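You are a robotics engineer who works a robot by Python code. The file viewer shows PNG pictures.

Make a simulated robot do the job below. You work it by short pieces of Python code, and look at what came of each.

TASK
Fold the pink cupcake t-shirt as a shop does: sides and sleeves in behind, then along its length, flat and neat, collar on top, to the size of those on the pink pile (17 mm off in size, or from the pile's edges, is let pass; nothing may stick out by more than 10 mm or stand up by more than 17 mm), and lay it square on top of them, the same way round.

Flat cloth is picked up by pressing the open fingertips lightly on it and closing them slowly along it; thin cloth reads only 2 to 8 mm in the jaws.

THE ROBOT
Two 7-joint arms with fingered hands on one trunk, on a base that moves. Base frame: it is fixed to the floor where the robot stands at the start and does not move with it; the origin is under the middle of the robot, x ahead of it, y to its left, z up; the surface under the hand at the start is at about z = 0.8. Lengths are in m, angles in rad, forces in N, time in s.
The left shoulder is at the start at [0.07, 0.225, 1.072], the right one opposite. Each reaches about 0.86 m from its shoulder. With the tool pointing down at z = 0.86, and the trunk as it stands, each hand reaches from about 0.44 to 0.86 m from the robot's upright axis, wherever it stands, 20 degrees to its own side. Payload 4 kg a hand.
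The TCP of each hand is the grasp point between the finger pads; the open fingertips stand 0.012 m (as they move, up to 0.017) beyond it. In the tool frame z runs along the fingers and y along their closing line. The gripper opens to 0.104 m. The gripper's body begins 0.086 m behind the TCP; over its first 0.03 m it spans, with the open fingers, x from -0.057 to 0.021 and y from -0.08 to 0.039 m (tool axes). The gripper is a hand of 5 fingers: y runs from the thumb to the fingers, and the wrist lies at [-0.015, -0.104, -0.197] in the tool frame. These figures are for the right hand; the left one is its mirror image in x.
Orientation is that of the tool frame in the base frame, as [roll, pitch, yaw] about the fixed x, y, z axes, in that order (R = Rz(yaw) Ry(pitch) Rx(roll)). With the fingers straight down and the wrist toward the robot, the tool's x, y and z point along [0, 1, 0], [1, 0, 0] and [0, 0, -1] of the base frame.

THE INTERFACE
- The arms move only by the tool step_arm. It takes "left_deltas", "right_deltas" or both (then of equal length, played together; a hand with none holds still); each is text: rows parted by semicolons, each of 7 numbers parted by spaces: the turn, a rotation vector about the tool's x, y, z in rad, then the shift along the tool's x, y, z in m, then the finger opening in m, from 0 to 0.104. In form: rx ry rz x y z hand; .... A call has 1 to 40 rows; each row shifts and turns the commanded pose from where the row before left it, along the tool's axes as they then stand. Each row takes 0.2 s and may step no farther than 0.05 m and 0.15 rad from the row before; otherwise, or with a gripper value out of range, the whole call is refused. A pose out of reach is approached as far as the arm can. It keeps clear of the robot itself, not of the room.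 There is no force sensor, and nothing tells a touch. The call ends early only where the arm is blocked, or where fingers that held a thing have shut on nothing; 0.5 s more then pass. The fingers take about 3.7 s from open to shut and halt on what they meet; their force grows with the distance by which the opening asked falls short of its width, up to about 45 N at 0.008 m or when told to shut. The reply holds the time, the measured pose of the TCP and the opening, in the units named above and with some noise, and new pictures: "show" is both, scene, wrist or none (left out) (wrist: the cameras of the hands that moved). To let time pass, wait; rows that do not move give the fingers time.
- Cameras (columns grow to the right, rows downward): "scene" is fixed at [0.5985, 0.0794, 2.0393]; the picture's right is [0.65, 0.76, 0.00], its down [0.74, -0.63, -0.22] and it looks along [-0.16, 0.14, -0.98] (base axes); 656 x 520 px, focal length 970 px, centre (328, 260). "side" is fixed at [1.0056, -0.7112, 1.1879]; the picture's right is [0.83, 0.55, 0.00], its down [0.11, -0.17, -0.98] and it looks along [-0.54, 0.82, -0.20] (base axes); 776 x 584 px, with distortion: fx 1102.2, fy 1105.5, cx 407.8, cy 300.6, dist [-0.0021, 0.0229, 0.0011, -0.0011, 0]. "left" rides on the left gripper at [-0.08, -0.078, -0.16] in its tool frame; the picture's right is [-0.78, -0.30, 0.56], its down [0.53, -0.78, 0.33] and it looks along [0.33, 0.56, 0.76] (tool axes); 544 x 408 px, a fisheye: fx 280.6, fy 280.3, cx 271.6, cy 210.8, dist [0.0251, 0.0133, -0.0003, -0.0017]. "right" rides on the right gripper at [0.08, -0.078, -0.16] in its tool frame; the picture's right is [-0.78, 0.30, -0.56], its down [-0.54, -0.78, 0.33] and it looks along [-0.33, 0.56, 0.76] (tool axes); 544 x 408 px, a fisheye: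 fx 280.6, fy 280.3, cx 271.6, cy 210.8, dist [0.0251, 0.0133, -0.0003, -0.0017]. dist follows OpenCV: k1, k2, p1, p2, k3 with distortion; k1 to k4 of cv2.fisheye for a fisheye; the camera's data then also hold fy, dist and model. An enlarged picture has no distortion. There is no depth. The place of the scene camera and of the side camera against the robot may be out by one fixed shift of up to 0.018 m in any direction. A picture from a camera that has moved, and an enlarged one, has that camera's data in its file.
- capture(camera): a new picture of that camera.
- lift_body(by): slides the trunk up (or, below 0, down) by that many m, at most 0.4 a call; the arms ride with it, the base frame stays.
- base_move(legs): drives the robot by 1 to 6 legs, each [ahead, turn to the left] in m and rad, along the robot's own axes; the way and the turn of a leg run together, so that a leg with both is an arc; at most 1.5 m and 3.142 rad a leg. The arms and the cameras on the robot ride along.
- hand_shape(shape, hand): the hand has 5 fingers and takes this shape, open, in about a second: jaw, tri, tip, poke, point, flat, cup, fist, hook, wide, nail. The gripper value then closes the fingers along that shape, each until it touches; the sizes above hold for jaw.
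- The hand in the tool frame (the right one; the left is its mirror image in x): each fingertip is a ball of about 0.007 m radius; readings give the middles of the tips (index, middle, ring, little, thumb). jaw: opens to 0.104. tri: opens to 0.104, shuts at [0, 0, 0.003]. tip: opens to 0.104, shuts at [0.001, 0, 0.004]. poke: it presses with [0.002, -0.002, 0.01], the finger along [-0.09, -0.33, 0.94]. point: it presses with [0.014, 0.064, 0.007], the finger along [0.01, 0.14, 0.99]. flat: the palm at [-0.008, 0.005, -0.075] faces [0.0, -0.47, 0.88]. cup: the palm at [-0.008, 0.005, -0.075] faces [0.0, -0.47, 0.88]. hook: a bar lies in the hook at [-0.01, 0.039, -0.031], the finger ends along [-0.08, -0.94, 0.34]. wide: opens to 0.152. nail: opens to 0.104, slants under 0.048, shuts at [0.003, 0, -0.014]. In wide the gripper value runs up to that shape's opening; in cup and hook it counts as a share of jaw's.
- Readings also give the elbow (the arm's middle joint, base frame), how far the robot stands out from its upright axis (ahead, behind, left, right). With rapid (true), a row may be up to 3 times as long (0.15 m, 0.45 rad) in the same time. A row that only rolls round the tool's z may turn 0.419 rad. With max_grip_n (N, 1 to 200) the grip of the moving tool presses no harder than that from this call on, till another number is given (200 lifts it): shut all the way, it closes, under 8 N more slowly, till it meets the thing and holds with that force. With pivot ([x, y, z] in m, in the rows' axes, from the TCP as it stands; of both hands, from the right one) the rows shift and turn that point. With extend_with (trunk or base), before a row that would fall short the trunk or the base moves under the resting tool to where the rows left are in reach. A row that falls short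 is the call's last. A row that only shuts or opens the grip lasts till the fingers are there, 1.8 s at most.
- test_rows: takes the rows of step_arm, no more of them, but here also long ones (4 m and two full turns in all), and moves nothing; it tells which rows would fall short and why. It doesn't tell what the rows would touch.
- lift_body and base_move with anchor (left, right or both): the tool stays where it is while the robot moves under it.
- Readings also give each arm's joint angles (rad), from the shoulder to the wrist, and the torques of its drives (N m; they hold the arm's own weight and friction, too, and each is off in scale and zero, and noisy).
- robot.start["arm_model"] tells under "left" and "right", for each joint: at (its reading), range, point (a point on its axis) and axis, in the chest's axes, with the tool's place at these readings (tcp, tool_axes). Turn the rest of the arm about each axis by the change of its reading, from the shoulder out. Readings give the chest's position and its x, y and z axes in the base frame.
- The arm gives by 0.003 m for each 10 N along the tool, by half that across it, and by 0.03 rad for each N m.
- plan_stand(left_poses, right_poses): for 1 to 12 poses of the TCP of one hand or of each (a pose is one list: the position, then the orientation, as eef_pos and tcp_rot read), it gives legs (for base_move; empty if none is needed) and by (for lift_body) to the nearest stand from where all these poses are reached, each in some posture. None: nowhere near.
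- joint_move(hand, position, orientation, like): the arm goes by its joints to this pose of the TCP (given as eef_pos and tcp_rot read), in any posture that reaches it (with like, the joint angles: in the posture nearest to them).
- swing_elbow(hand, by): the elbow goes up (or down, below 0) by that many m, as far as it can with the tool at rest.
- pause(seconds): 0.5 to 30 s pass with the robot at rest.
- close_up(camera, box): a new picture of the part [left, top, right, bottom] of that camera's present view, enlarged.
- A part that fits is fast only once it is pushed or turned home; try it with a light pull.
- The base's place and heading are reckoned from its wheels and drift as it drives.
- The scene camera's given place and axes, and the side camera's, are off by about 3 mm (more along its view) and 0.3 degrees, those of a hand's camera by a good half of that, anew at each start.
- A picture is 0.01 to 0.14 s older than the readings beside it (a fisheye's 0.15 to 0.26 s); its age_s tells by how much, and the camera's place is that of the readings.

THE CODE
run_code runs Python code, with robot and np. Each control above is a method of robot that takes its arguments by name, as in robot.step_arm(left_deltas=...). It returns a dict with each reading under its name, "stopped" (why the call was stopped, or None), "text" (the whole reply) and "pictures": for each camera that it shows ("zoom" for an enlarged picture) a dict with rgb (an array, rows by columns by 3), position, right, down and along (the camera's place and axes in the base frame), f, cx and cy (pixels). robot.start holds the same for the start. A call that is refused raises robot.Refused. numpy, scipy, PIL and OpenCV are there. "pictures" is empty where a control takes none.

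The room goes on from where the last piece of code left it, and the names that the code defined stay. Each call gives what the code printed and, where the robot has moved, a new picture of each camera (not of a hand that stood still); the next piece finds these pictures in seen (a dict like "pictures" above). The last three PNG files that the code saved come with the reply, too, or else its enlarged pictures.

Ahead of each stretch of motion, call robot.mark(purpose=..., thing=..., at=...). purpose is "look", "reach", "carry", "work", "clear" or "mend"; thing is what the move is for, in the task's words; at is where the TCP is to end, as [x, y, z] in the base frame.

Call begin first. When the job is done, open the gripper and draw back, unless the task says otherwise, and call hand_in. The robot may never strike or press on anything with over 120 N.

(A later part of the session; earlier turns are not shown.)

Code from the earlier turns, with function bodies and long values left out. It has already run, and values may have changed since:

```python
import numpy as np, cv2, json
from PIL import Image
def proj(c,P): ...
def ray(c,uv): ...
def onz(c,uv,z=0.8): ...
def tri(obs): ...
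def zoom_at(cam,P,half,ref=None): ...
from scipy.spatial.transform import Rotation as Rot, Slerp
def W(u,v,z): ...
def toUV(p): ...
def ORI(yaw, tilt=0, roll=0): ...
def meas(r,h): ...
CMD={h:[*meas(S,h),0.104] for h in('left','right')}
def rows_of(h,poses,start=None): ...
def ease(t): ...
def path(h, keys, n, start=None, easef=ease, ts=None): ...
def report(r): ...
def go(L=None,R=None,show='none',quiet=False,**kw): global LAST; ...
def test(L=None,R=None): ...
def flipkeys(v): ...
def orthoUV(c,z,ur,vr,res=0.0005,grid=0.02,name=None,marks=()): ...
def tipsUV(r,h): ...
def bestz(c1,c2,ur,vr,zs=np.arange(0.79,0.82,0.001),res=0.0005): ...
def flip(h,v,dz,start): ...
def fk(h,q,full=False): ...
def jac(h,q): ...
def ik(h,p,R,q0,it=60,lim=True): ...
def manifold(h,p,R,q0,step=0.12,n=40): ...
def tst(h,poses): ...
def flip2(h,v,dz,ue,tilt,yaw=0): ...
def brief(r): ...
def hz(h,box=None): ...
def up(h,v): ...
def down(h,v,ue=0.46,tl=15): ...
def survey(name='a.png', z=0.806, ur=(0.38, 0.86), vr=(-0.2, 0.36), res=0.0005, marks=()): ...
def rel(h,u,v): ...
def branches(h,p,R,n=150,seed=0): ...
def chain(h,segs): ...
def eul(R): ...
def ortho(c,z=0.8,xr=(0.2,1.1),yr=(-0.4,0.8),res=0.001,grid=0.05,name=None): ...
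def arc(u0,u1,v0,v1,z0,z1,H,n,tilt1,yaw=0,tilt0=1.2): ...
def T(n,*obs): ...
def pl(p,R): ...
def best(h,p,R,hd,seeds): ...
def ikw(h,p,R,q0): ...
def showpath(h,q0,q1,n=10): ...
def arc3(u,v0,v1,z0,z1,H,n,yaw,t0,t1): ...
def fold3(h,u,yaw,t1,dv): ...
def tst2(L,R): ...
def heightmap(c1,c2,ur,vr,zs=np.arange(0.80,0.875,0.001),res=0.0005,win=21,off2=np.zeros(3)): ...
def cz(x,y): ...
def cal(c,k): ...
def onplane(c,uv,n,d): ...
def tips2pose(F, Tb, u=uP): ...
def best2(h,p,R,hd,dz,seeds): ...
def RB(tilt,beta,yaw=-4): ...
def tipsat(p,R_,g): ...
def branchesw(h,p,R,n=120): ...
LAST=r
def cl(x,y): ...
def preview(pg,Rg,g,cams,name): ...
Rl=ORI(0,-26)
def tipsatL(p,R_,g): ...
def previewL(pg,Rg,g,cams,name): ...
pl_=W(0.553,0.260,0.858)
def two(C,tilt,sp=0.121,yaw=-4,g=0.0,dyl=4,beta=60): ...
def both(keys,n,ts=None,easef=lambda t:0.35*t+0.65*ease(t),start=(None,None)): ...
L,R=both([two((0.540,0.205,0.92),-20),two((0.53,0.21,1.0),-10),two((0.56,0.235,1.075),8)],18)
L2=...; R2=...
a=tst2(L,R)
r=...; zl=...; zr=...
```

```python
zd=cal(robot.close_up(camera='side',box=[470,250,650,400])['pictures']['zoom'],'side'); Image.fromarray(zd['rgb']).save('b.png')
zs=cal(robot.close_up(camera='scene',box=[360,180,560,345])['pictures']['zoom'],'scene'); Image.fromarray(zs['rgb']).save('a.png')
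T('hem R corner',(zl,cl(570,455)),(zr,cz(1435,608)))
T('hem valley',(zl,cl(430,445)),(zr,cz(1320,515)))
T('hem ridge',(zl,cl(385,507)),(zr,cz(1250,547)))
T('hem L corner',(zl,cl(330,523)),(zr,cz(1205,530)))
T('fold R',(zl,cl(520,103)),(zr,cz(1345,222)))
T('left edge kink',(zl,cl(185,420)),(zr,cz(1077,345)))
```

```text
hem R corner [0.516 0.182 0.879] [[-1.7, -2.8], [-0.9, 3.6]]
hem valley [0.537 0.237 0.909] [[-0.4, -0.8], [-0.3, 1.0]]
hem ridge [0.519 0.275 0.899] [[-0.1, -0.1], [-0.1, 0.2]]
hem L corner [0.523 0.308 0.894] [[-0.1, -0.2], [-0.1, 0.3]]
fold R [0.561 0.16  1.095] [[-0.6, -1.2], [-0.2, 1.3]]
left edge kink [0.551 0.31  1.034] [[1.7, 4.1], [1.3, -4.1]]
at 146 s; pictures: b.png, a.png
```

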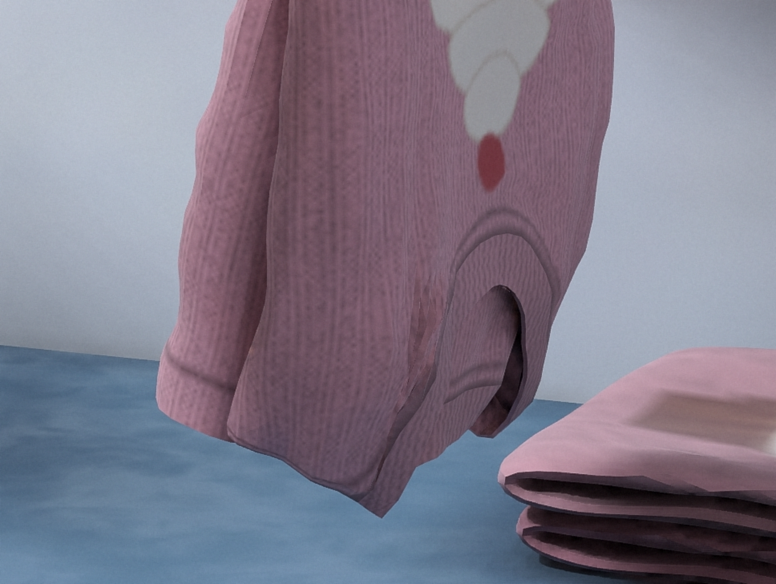

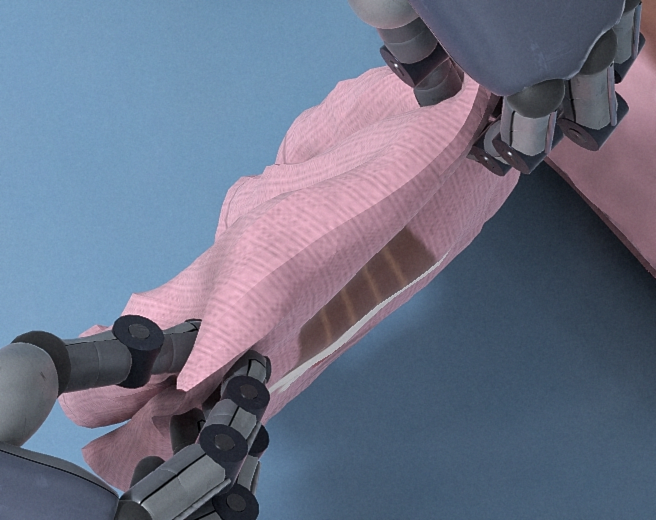

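```python
def two(C,tilt,sp=0.124,yaw=-4,g=0.0,dyl=2,beta=52,bl=12,de2=0.004):
    Rp=ORI(yaw,tilt); e1=Rp[:,0]; e2=Rp[:,2]; c=W(*C)
    return (c+sp/2*e1+de2/2*e2,ORI(yaw+dyl,tilt)@Rot.from_euler('y',np.radians(bl)).as_matrix(),g),(c-sp/2*e1-de2/2*e2,Rp@Rot.from_euler('y',np.radians(beta)).as_matrix(),g)
L,R=both([two((0.63,0.34,1.09),20,beta=55,bl=8),two((0.755,0.448,1.075),36)],18)
L2,R2=both([two((0.70,0.452,1.01),38),two((0.63,0.457,0.925),38),two((0.578,0.46,0.868),35)],18,start=(L[-1],R[-1]))
a=tst2(L+L2,R+R2); print(a)
if a=='OK':
    r=go(L,R)
    zd=cal(robot.close_up(camera='side',box=[560,130,776,430])['pictures']['zoom'],'side'); Image.fromarray(zd['rgb']).save('b.png')
    zl=robot.close_up(camera='left',box=[220,120,500,408])['pictures']['zoom']
    zr=robot.close_up(camera='right',box=[100,170,400,408])['pictures']['zoom']
    Image.fromarray(np.hstack([zl['rgb'],zr['rgb']])).resize((1632,816),Image.LANCZOS).save('c.png')
```

```text
OK
t 150.2 stopped None
left uvz [0.76  0.509 1.072] err mm [-0.4 -0.4 -1.1] rot err [ 0.004  0.001 -0.002] open 0.0102 elbow [0.254 0.441 1.157]
   q [1.663, 0.408, -1.66, 0.637, 1.522, -0.326, -0.028] tau [23.48, -0.58, 5.29, -0.06, -0.11, 1.35, 0.08]
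   tips [[-0.0061, 0.0137, 0.0038], [0.0103, 0.012, 0.0036], [0.027, 0.0068, -0.0012], [-0.0022, -0.006, 0.0016]] low z [1.069 1.071 1.075 1.086 1.06 ]
right uvz [0.75  0.386 1.076] err mm [ 0.2 -0.  -0.2] rot err [0.001 0.004 0.   ] open 0.0072 elbow [ 0.426 -0.032  1.108]
   q [1.496, -0.12, -1.489, 0.642, -0.035, -0.471, 2.194] tau [23.64, 1.05, 3.05, 1.92, -0.55, 0.11, -0.1]
   tips [[0.0065, 0.0121, 0.0044], [-0.011, 0.0124, 0.0031], [-0.0265, 0.0063, 0.0011], [0.0037, -0.0049, 0.0018]] low z [1.079 1.068 1.056 1.052 1.068]
at 152 s; pictures: scene, right, left, side, b.png, c.png
```

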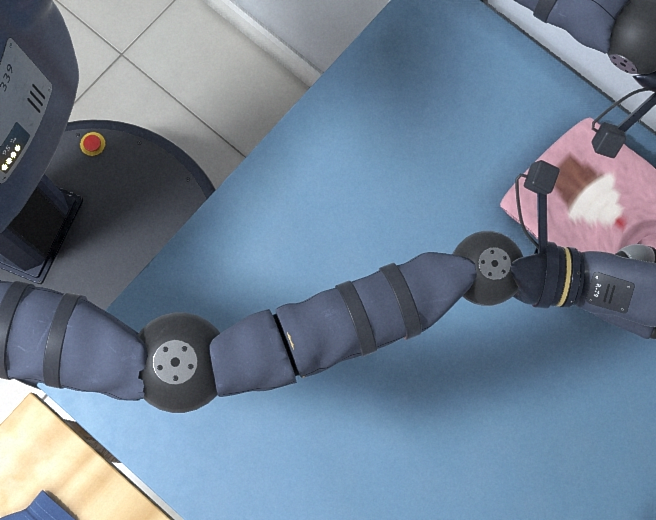

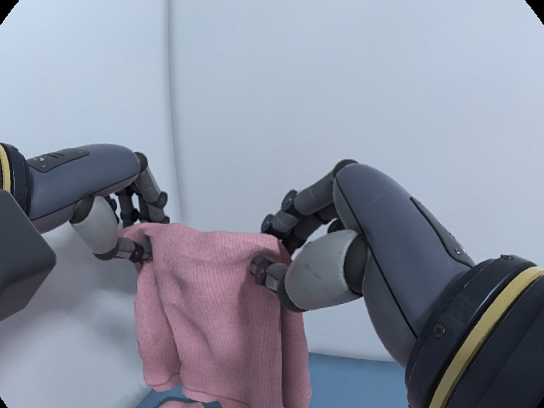

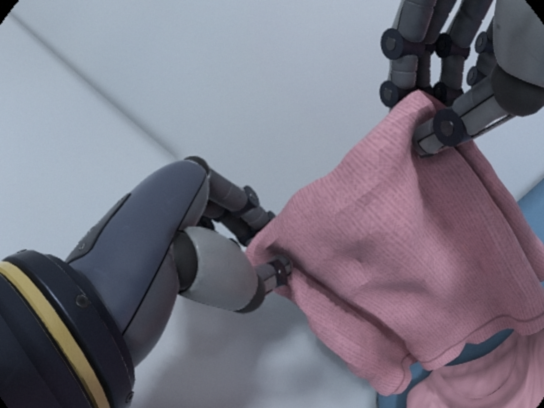

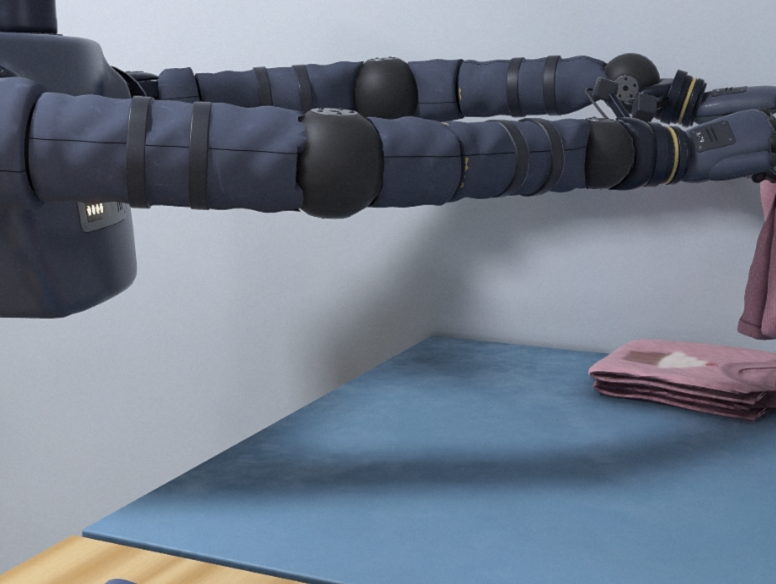

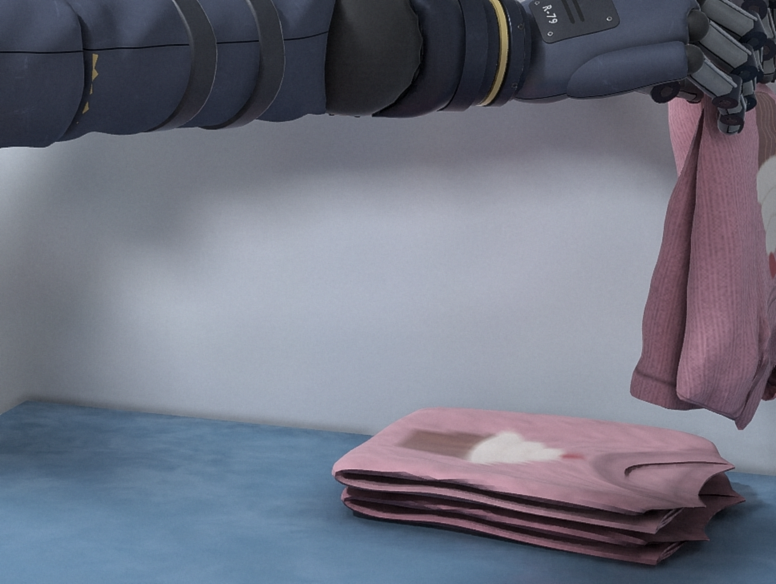

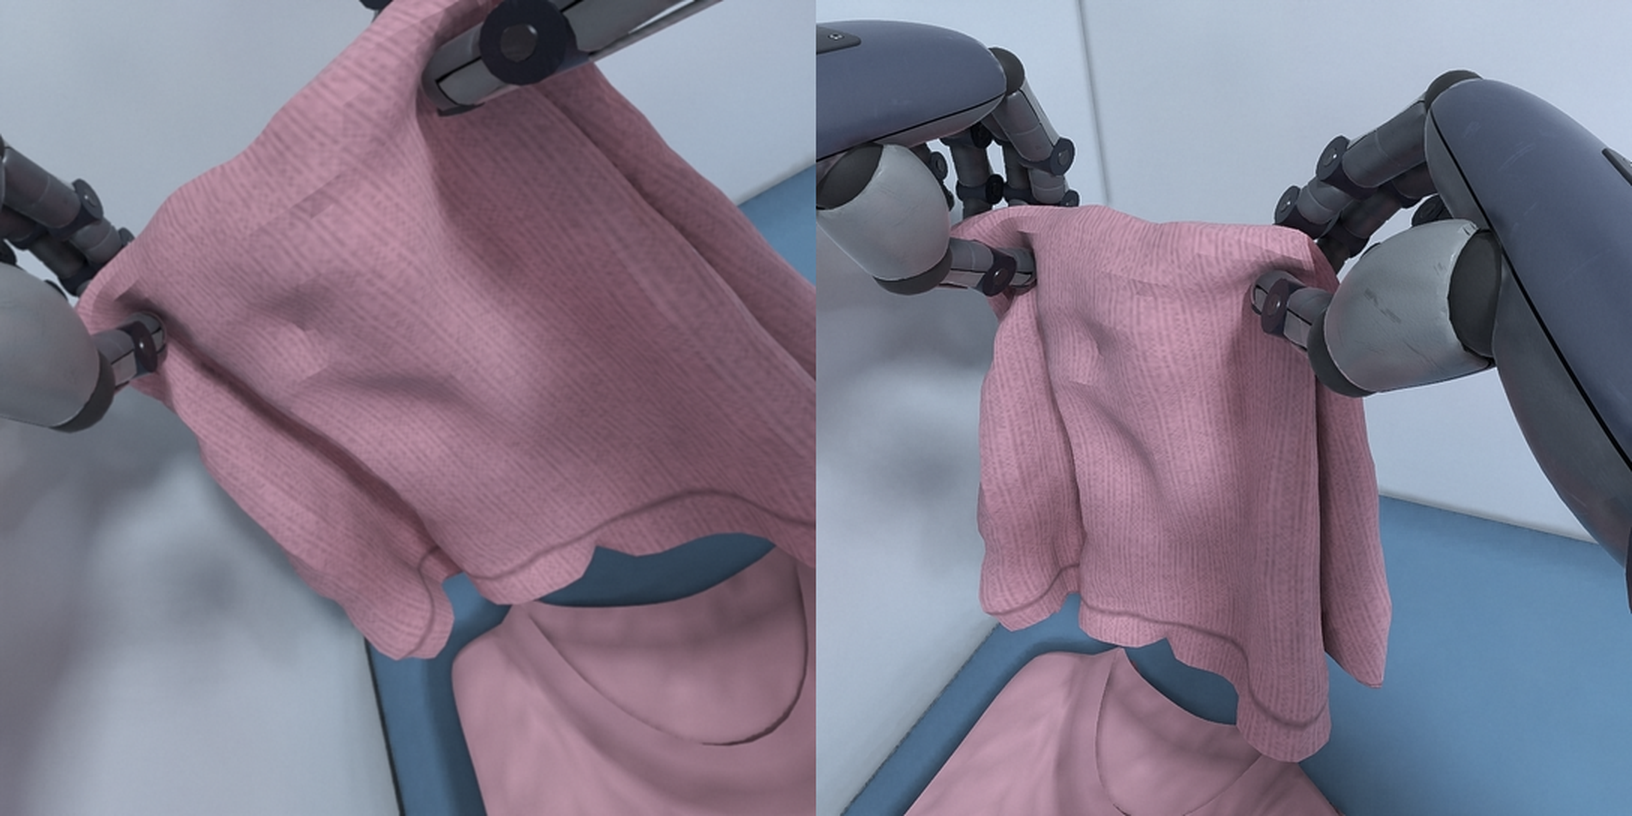

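```python
print({k:(np.round(toUV(v[0]),3), v[2]) for k,v in CMD.items()})
from PIL import Image
P={}
for c in ['scene','side','left','right']:
    P[c]=robot.capture(camera=c)['pictures'][c]
im=Image.new('RGB',(1432,992))
im.paste(Image.fromarray(P['scene']['rgb']),(0,0)); im.paste(Image.fromarray(P['side']['rgb']),(656,0))
im.paste(Image.fromarray(P['left']['rgb']),(0,584)); im.paste(Image.fromarray(P['right']['rgb']),(656,584))
im.save('all.png')
```

```text
{'left': (array([0.76 , 0.51 , 1.073]), 0.0), 'right': (array([0.75 , 0.386, 1.077]), 0.0)}
at 152 s; pictures: all.png
```

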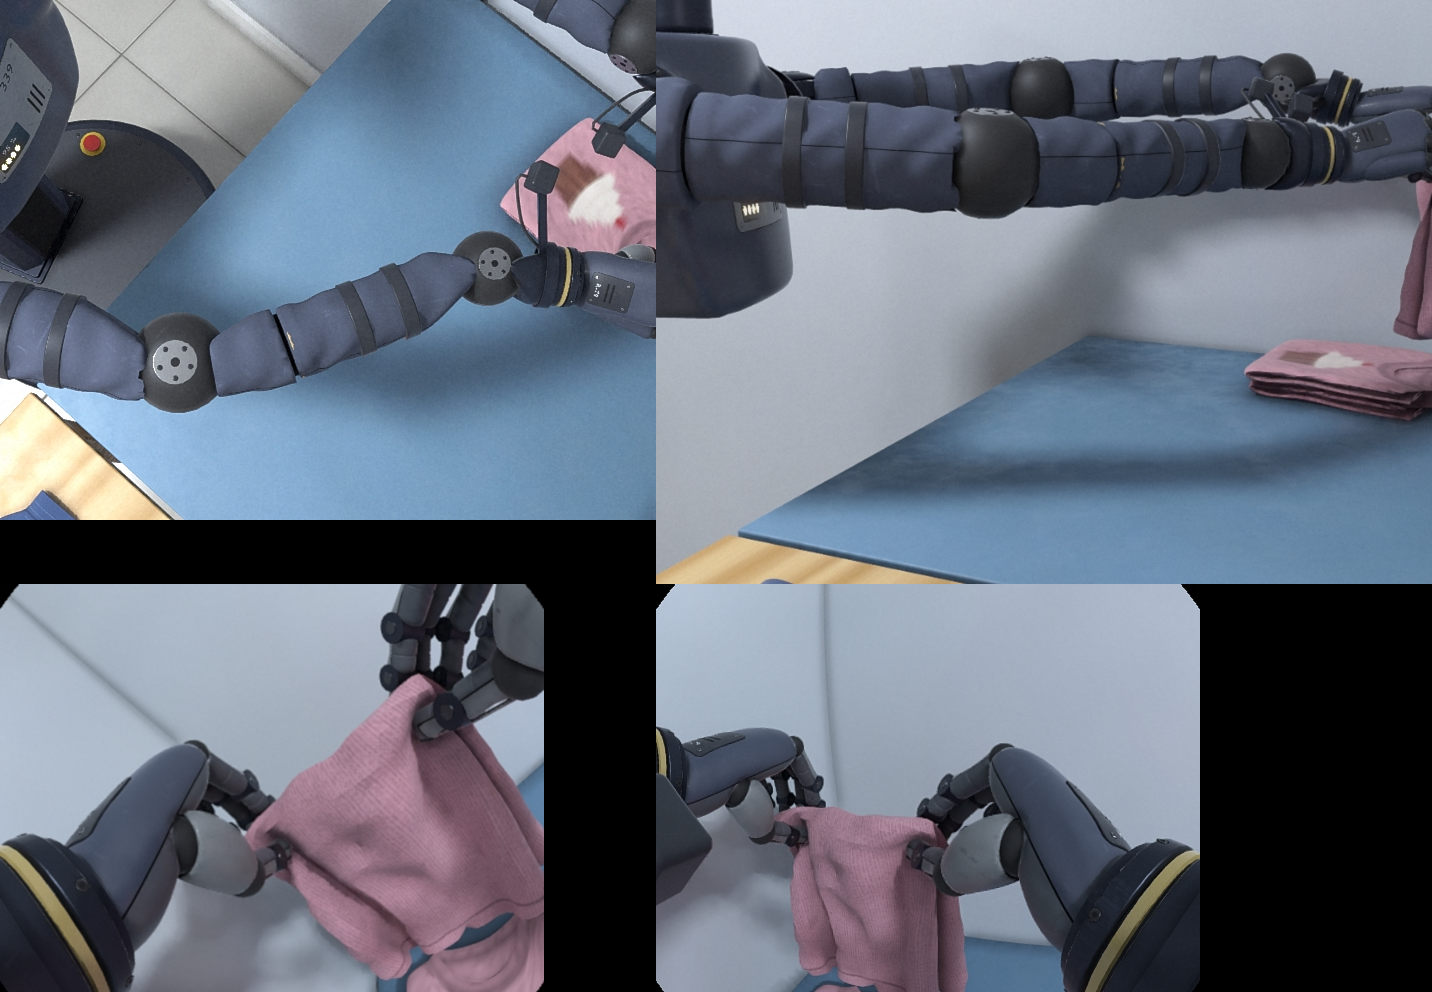

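```python
zs=robot.close_up(camera='side',box=[576,160,776,440])['pictures']['zoom']
zl=robot.close_up(camera='left',box=[240,80,544,408])['pictures']['zoom']
zr=robot.close_up(camera='right',box=[90,190,360,408])['pictures']['zoom']
for z,n in((zs,'a'),(zl,'b'),(zr,'c')):
    print(z['rgb'].shape); Image.fromarray(z['rgb']).save(n+'.png')
```

```text
(584, 776, 3)
(544, 544, 3)
(544, 544, 3)
at 152 s; pictures: a.png, b.png, c.png
```

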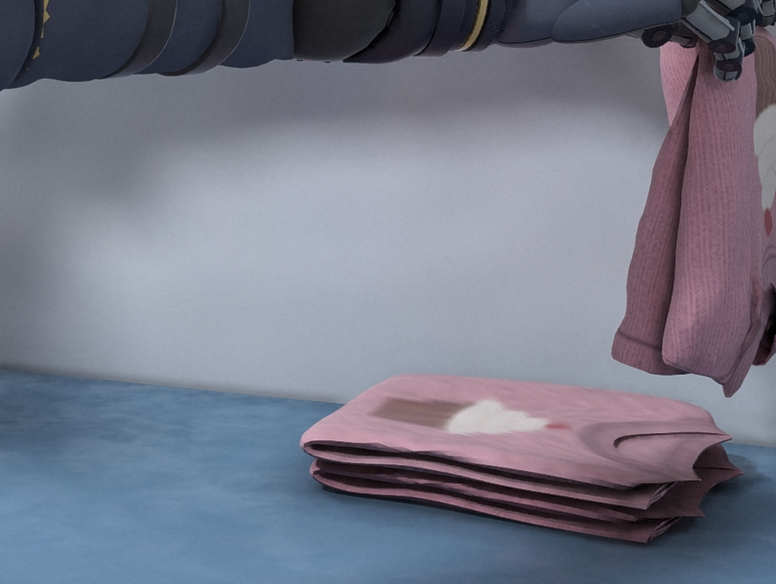

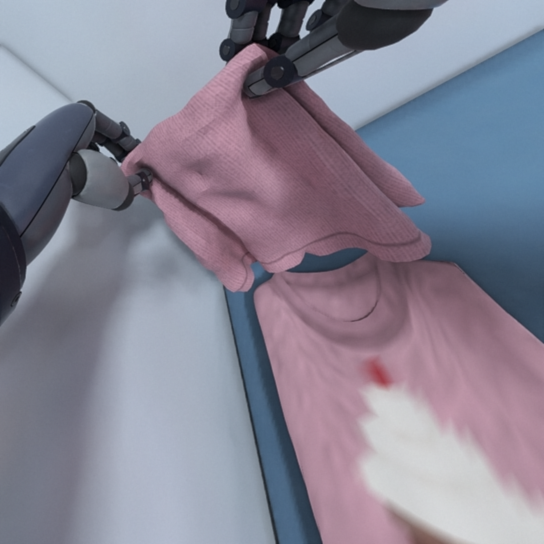

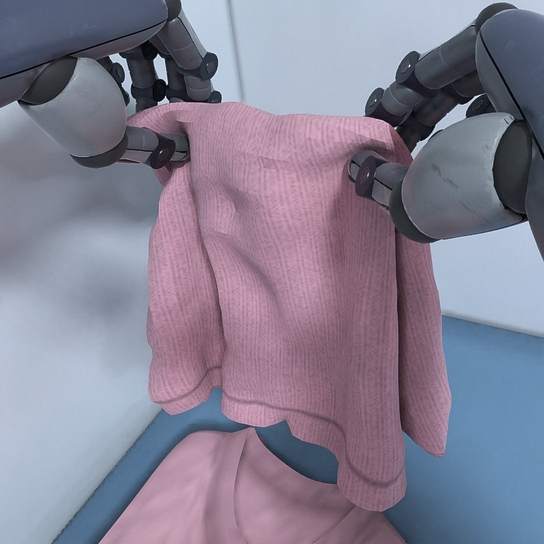

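```python
zsc=cal(zs,'side')
T('hem R',(zl,(412,259)),(zr,(380,511)))
T('hem R 3',(zl,(412,259)),(zr,(380,511)),(zsc,(614,358)))
T('shoulder R',(zl,(424,202)),(zr,(443,456)))
T('shoulder R 3',(zl,(424,202)),(zr,(443,456)),(zsc,(668,363)))
T('hem L',(zl,(236,291)),(zr,(170,414)))
T('hem ML',(zl,(272,272)),(zr,(228,420)))
T('hem MR',(zl,(306,253)),(zr,(286,422)))
T('pile collar L',(zl,(275,276)),(zr,(251,428)))
for p in [(730,395),(770,362)]:
    for v in (0.40,0.45,0.5):
        d=zsc['along']+zsc['right']*(p[0]-zsc['cx'])/zsc['f']+zsc['down']*(p[1]-zsc['cy'])/zsc['f']
        o=toUV(zsc['position']); dd=toUV(zsc['position']+d)-o
        print(p,v,np.round(o+dd*(v-o[1])/dd[1],3))
for u,z in [(0.77,1.06),(0.78,1.05),(0.785,1.04),(0.79,1.04)]:
    L,R=both([two((u,0.449,z),38)],5); print(u,z,tst2(L,R))
```

```text
hem R [0.735 0.388 0.87 ] [[-2.0, -2.6], [-1.5, 4.2]]
hem R 3 [0.722 0.386 0.896] [[5.5, -3.1], [-8.5, 0.2], [1.4, 1.5]]
shoulder R [0.751 0.356 0.905] [[-1.2, -1.1], [-0.5, 2.0]]
shoulder R 3 [0.752 0.355 0.904] [[-1.8, -1.2], [-0.1, 1.8], [-0.6, 0.2]]
hem L [0.758 0.567 0.841] [[-0.1, -0.3], [-0.3, 0.5]]
hem ML [0.746 0.496 0.882] [[0.1, 0.3], [0.3, -0.5]]
hem MR [0.747 0.452 0.896] [[-0.4, -0.6], [-0.5, 1.0]]
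pile collar L [0.783 0.52  0.808] [[-1.1, -3.3], [-3.4, 5.3]]
(730, 395) 0.4 [0.781 0.4   0.879]
(730, 395) 0.45 [0.777 0.45  0.867]
(730, 395) 0.5 [0.773 0.5   0.855]
(770, 362) 0.4 [0.8   0.4   0.899]
(770, 362) 0.45 [0.797 0.45  0.888]
(770, 362) 0.5 [0.794 0.5   0.877]
0.77 1.06 OK
0.78 1.05 OK
0.785 1.04 right hand would fall short: row 5 (row 5: the arm is stretched; short by 0.005 m and 0.0 rad; the last pose is in reach with the trunk moved by -0.05 m; with extend_with the robot looks for a place from which the rows are in reach)
left fingertips at the last pose, as now bent (base frame): [[0.711, 0.628, 1.042], [0.705, 0.645, 1.044], [0.695, 0.658, 1.046], [0.685, 0.669, 1.059], [0.693, 0.629, 1.033]]
right fingertips at the last pose, as now bent (base frame): [[0.714, 0.517, 1.051], [0.723, 0.506, 1.04], [0.726, 0.494, 1.028], [0.732, 0.474, 1.025], [0.701, 0.51, 1.04]]
0.79 1.04 left hand would fall short: row 4, 5 (row 4: the arm is stretched; short by 0.004 m and 0.0 rad; no clear posture reaches the last pose from here; it does with the base 0.1 m ahead and 0.0 to the left; with extend_with the robot looks for a place from which the rows are in reach)
right hand would fall short: row 4, 5 (row 4: the arm is stretched; short by 0.005 m and 0.0 rad; no clear posture reaches the last pose from here; it does with the base 0.1 m ahead and 0.0 to the left; with extend_with the robot looks for a place from which the rows are in reach)
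left fingertips at the last pose, as now bent (base frame): [[0.716, 0.629, 1.042], [0.711, 0.645, 1.044], [0.7, 0.659, 1.046], [0.69, 0.67, 1.059], [0.698, 0.63, 1.033]]
right fingertips at the last pose, as now bent (base frame): [[0.719, 0.518, 1.051], [0.728, 0.507, 1.04], [0.731, 0.495, 1.028], [0.737, 0.475, 1.025], [0.706, 0.511, 1.04]]
at 152 s; pictures: scene, side
```

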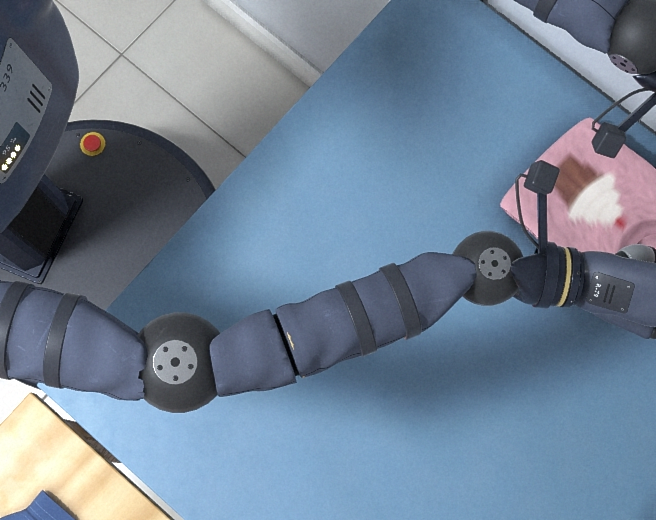

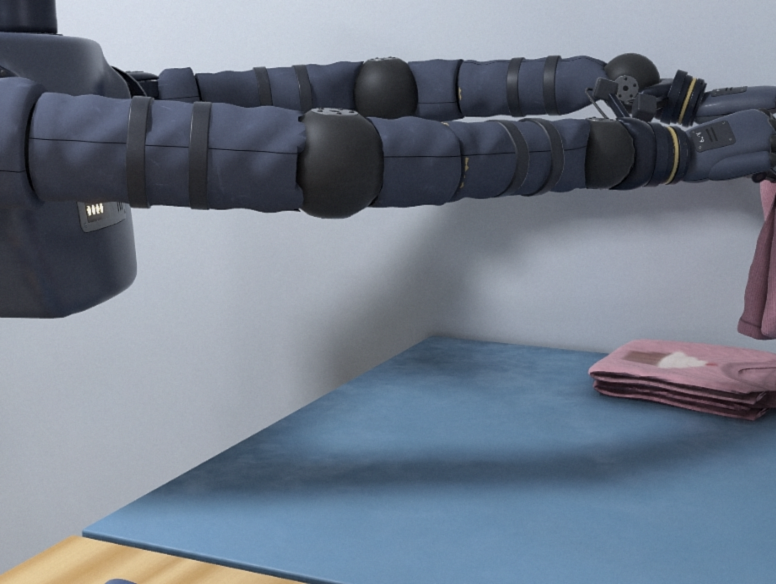

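```python
for t1,t2 in [(52,50),(50,45),(46,42),(44,38)]:
    keys=[two((0.783,0.447,1.035),t1),two((0.735,0.45,1.008),t1),two((0.665,0.455,0.955),(t1+t2)/2),two((0.612,0.458,0.90),t2),two((0.578,0.46,0.868),t2)]
    L,R=both(keys,24); print(t1,t2,tst2(L,R)[:600])
```

```text
52 50 right hand would fall short: row 5 (row 5: joint 7 at its end (1 is at the shoulder); short by 0.006 m and 0.035 rad; another posture of the arm reaches the last pose; with extend_with the robot looks for a place from which the rows are in reach)
left fingertips at the last pose, as now bent (base frame): [[0.503, 0.605, 0.873], [0.498, 0.621, 0.875], [0.487, 0.634, 0.876], [0.475, 0.645, 0.886], [0.488, 0.606, 0.861]]
right fingertips at the last pose, as now bent (base frame): [[0.505, 0.494, 0.88], [0.517, 0.483, 0.872], [0.522, 0.472, 0.86], [0.528, 0.452, 0.858], [0.495, 0.488, 0.867]]
50 45 right hand would fall short: row 5 (row 5: joint 7 at its end (1 is at the shoulder); short by 0.007 m and 0.052 rad; another posture of the arm reaches the last pose; with extend_with the robot looks for a place from which the rows are in reach)
left fingertips at the last pose, as now bent (base frame): [[0.504, 0.605, 0.872], [0.499, 0.621, 0.874], [0.488, 0.634, 0.875], [0.477, 0.645, 0.887], [0.488, 0.606, 0.861]]
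right fingertips at the last pose, as now bent (base frame): [[0.506, 0.494, 0.88], [0.517, 0.483, 0.87], [0.521, 0.471, 0.858], [0.527, 0.452, 0.856], [0.495, 0.488, 0.867]]
46 42 OK
44 38 OK
at 152 s; pictures: scene, side
```

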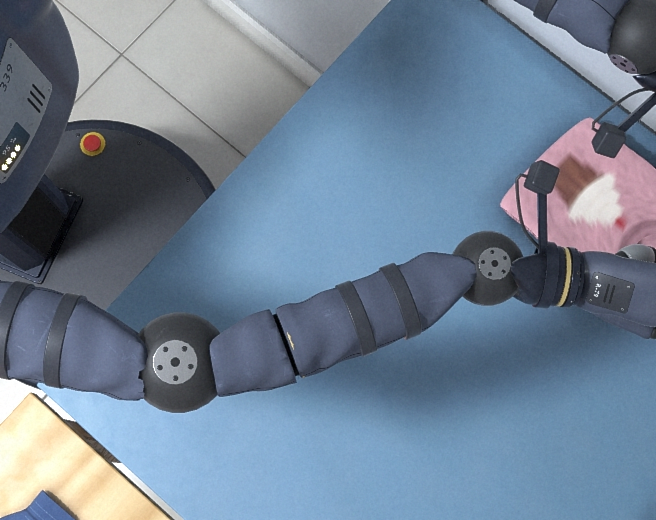

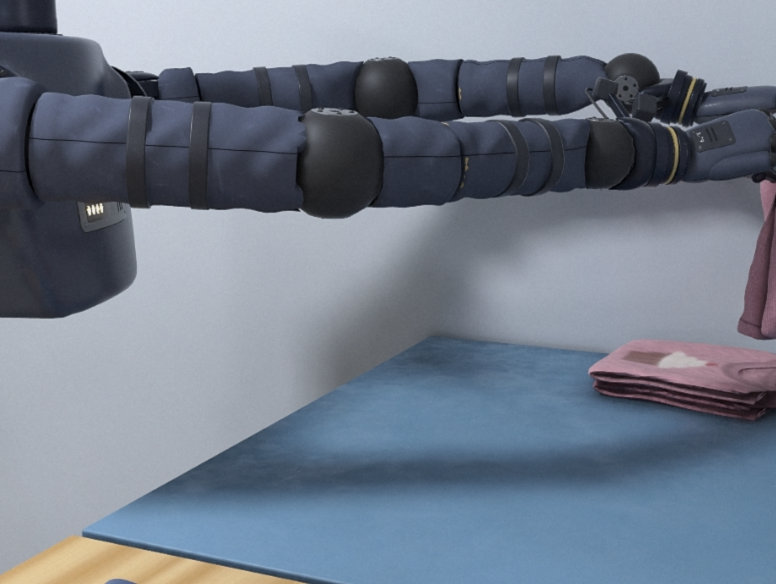

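```python
print({k:(np.round(toUV(v[0]),3), v[2]) for k,v in CMD.items()})
key=two((0.782,0.447,1.028),45)
L,R=both([two((0.775,0.4475,1.055),42),key],8,easef=ease)
t=tst2(L,R); print(t[:500])
def look(name='all.png'):
    zs=robot.close_up(camera='side',box=[536,250,776,440])['pictures']['zoom']
    l=robot.capture(camera='left')['pictures']['left']; r=robot.capture(camera='right')['pictures']['right']
    Image.fromarray(zs['rgb']).save('a.png')
    im=Image.new('RGB',(1632,612)); im.paste(Image.fromarray(l['rgb']).resize((816,612),Image.LANCZOS),(0,0)); im.paste(Image.fromarray(r['rgb']).resize((816,612),Image.LANCZOS),(816,0)); im.save('b.png')
    return cal(zs,'side'),l,r
if t=='OK':
    robot.mark(purpose='carry',thing='pink cupcake t-shirt',at=[float(x) for x in W(0.578,0.46,0.868)])
    go(L,R)
    zs,pl,pr=look()
```

```text
{'left': (array([0.76 , 0.51 , 1.073]), 0.0), 'right': (array([0.75 , 0.386, 1.077]), 0.0)}
right hand would fall short: row 8 (row 8: joint 7 at its end (1 is at the shoulder); short by 0.004 m and 0.0 rad; the last pose is in reach with the trunk moved by -0.05 m; with extend_with the robot looks for a place from which the rows are in reach)
left fingertips at the last pose, as now bent (base frame): [[0.708, 0.626, 1.032], [0.702, 0.642, 1.033], [0.692, 0.655, 1.035], [0.68, 0.666, 1.046], [0.691, 0.627, 1.021]]
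right fingertips at the last pose, as now bent (base frame): [[0.71, 0.
at 152 s; pictures: scene, side
```

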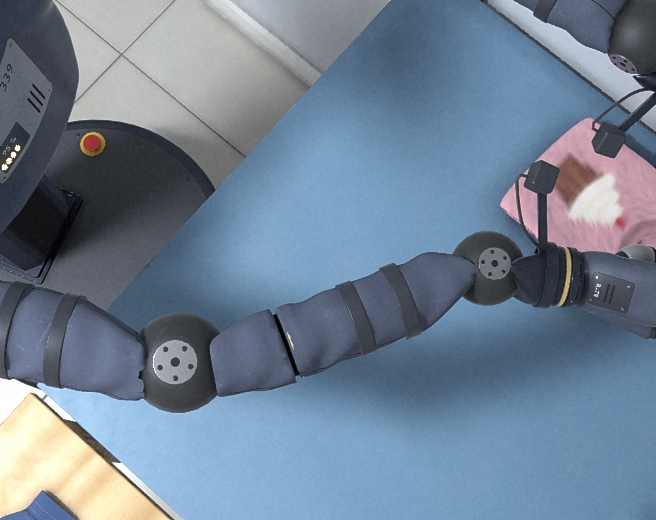

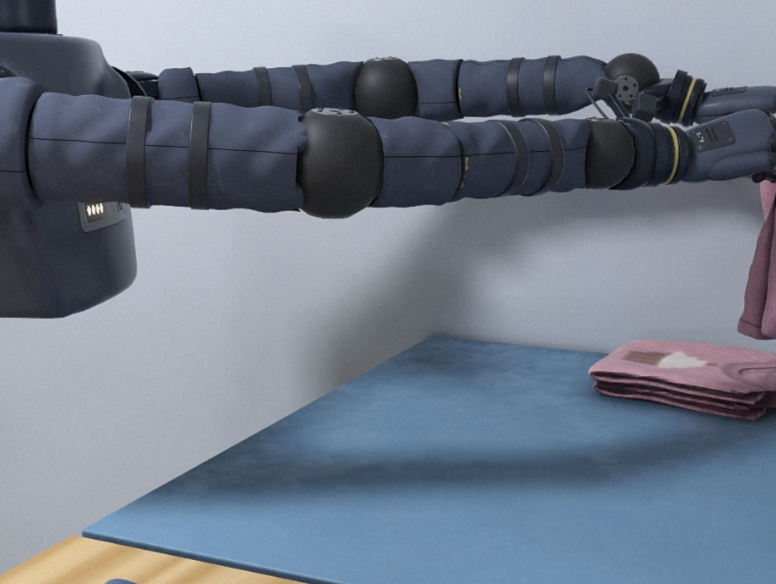

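```python
ok=False
for u,t_ in [(0.778,45),(0.777,44),(0.775,44),(0.773,43),(0.771,42)]:
    key=two((u,0.447,1.028),t_)
    L,R=both([two((u-0.006,0.4475,1.055),t_-3),key],8,easef=ease)
    t=tst2(L,R); print(u,t_,t[:200])
    if t=='OK': ok=True; break
if ok:
    robot.mark(purpose='carry',thing='pink cupcake t-shirt',at=[float(x) for x in W(0.578,0.46,0.868)])
    go(L,R)
    zs,pl,pr=look()
```

```text
0.778 45 OK
t 153.5 stopped None
left uvz [0.783 0.509 1.026] err mm [-0.5 -0.1 -0.7] rot err [ 0.006 -0.003 -0.003] open 0.0102 elbow [0.268 0.421 1.105]
   q [1.482, 0.337, -1.457, 0.508, 1.658, -0.103, -0.349] tau [23.4, -0.04, 4.82, 0.93, 0.11, 1.3, 0.0]
   tips [[-0.0061, 0.0137, 0.0038], [0.0103, 0.012, 0.0036], [0.027, 0.0068, -0.0012], [-0.0022, -0.006, 0.0016]] low z [1.025 1.026 1.028 1.039 1.013]
right uvz [0.772 0.385 1.029] err mm [ 0.1  0.1 -0.6] rot err [ 0.002 -0.003  0.003] open 0.0072 elbow [0.388 0.019 1.079]
   q [1.4, -0.309, -1.524, 0.195, -0.895, -0.307, 2.939] tau [24.25, 0.07, 0.17, 1.1, -0.06, -0.72, -0.21]
   tips [[0.0065, 0.0121, 0.0044], [-0.011, 0.0124, 0.0031], [-0.0265, 0.0063, 0.0011], [0.0037, -0.0049, 0.0018]] low z [1.032 1.023 1.011 1.008 1.02 ]
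at 154 s; pictures: scene, right, left, side, a.png, b.png
```

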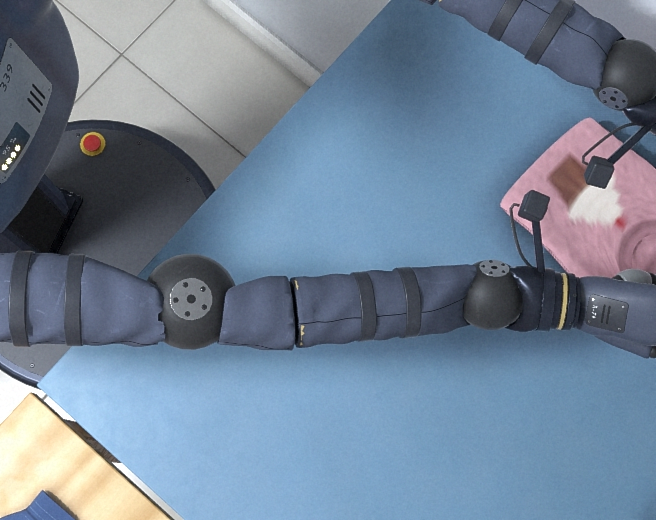

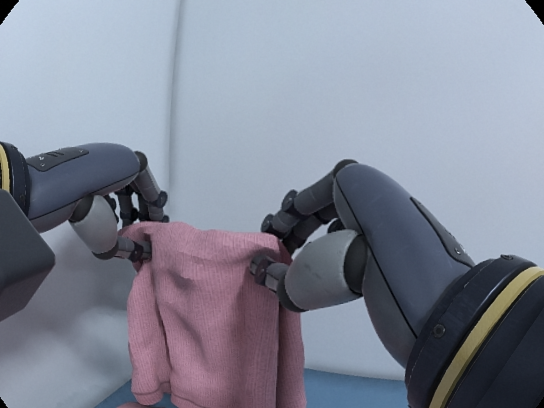

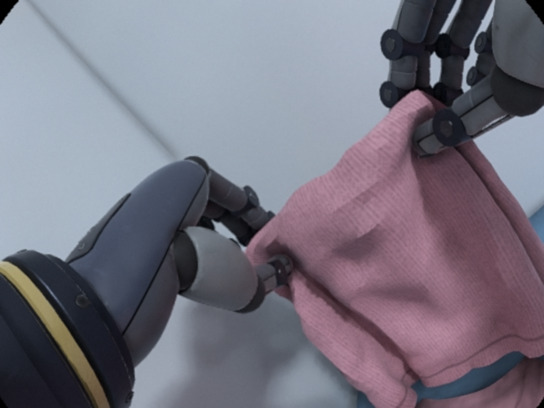

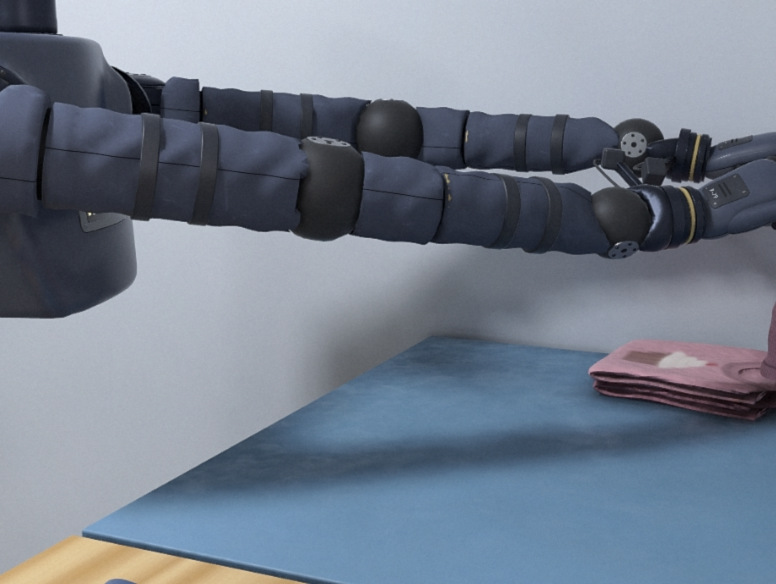

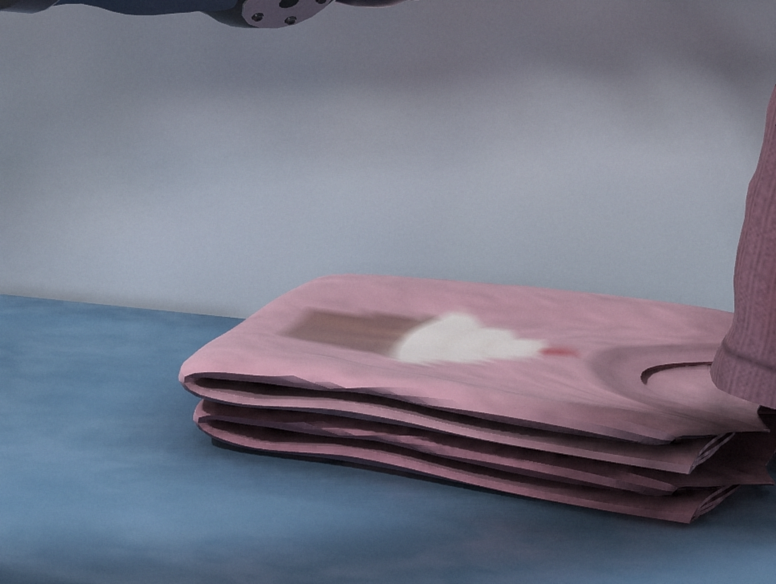

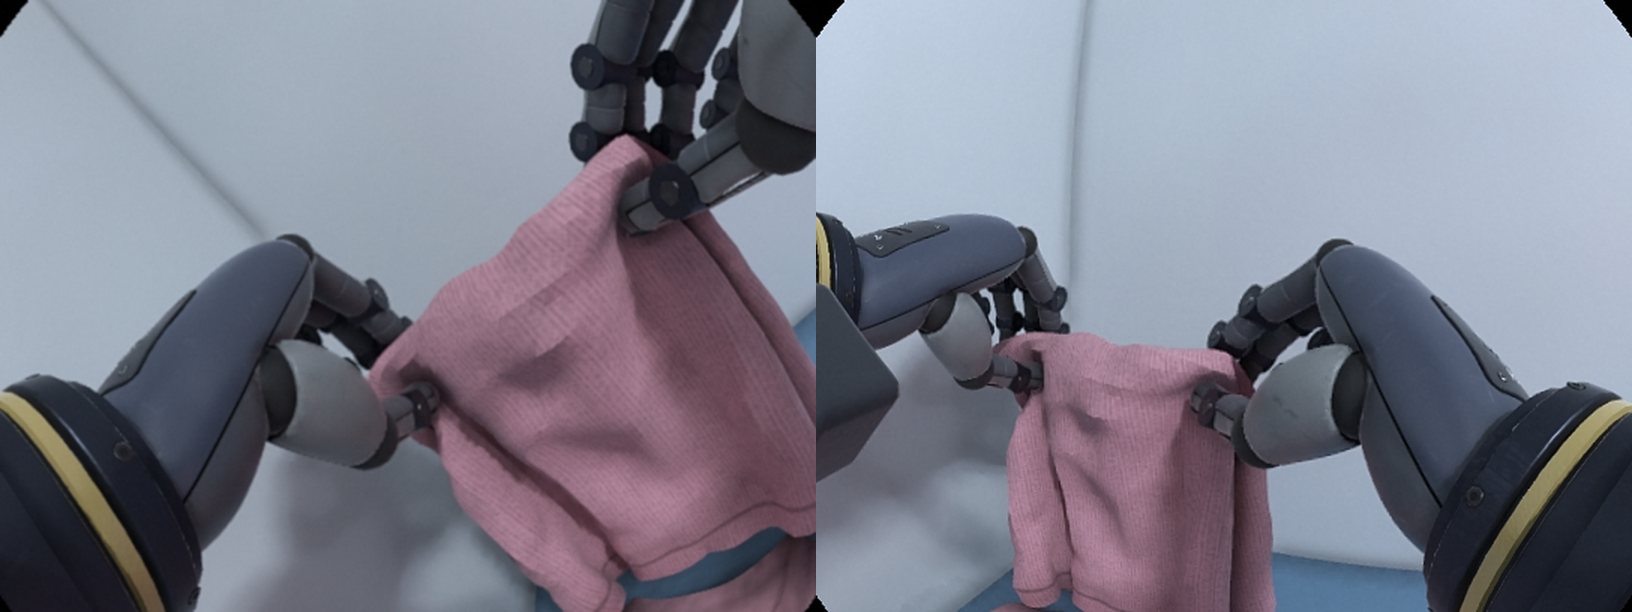

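```python
def rayv(c,p,v):
    d=c['along']+c['right']*(p[0]-c['cx'])/c['f']+c['down']*(p[1]-c['cy'])/c['f']
    o=toUV(c['position']); dd=toUV(c['position']+d)-o
    return np.round(o+dd*(v-o[1])/dd[1],3)
print('hem corner',rayv(zs,(714,383),0.386),rayv(zs,(770,406),0.375),'pile shoulder',rayv(zs,(733,433),0.365), 'fold corner',rayv(zs,(180,377),0.379))
keys=[two((0.768,0.4478,1.008),44),two((0.738,0.449,0.993),43),two((0.69,0.4525,0.96),42)]
L,R=both(keys,11,easef=lambda t:0.3*t+0.7*ease(t))
keys2=[two((0.635,0.456,0.912),40),two((0.58,0.46,0.868),38)]
L2,R2=both(keys2,12,start=(L[-1],R[-1]))
t=tst2(L+L2,R+R2); print(t[:400])
if t=='OK':
    go(L,R); zs,pl,pr=look()
```

```text
hem corner [0.75  0.386 0.85 ] [0.771 0.375 0.847] pile shoulder [0.76  0.365 0.838] fold corner [0.553 0.379 0.832]
OK
t 156.7 stopped None
left uvz [0.695 0.513 0.958] err mm [-1.1 -0.9 -0.7] rot err [ 0.003  0.    -0.005] open 0.0102 elbow [0.175 0.489 1.016]
   q [1.107, 0.639, -0.991, 1.133, 0.531, -0.325, 0.44] tau [19.62, 2.41, 7.67, 4.39, -0.25, 0.97, 0.04]
   tips [[-0.0061, 0.0137, 0.0038], [0.0103, 0.012, 0.0036], [0.027, 0.0068, -0.0012], [-0.0022, -0.006, 0.0016]] low z [0.956 0.958 0.96  0.971 0.945]
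right uvz [0.684 0.391 0.961] err mm [-0.3  0.  -0.3] rot err [0.    0.001 0.002] open 0.0072 elbow [ 0.417 -0.052  1.02 ]
   q [1.225, -0.073, -1.48, 0.881, -0.557, -0.691, 2.45] tau [22.05, -0.95, 4.11, 2.3, -0.69, -0.14, -0.18]
   tips [[0.0065, 0.0121, 0.0044], [-0.011, 0.0124, 0.0031], [-0.0265, 0.0063, 0.0011], [0.0037, -0.0049, 0.0018]] low z [0.964 0.955 0.942 0.939 0.952]
at 158 s; pictures: scene, right, left, side, a.png, b.png
```

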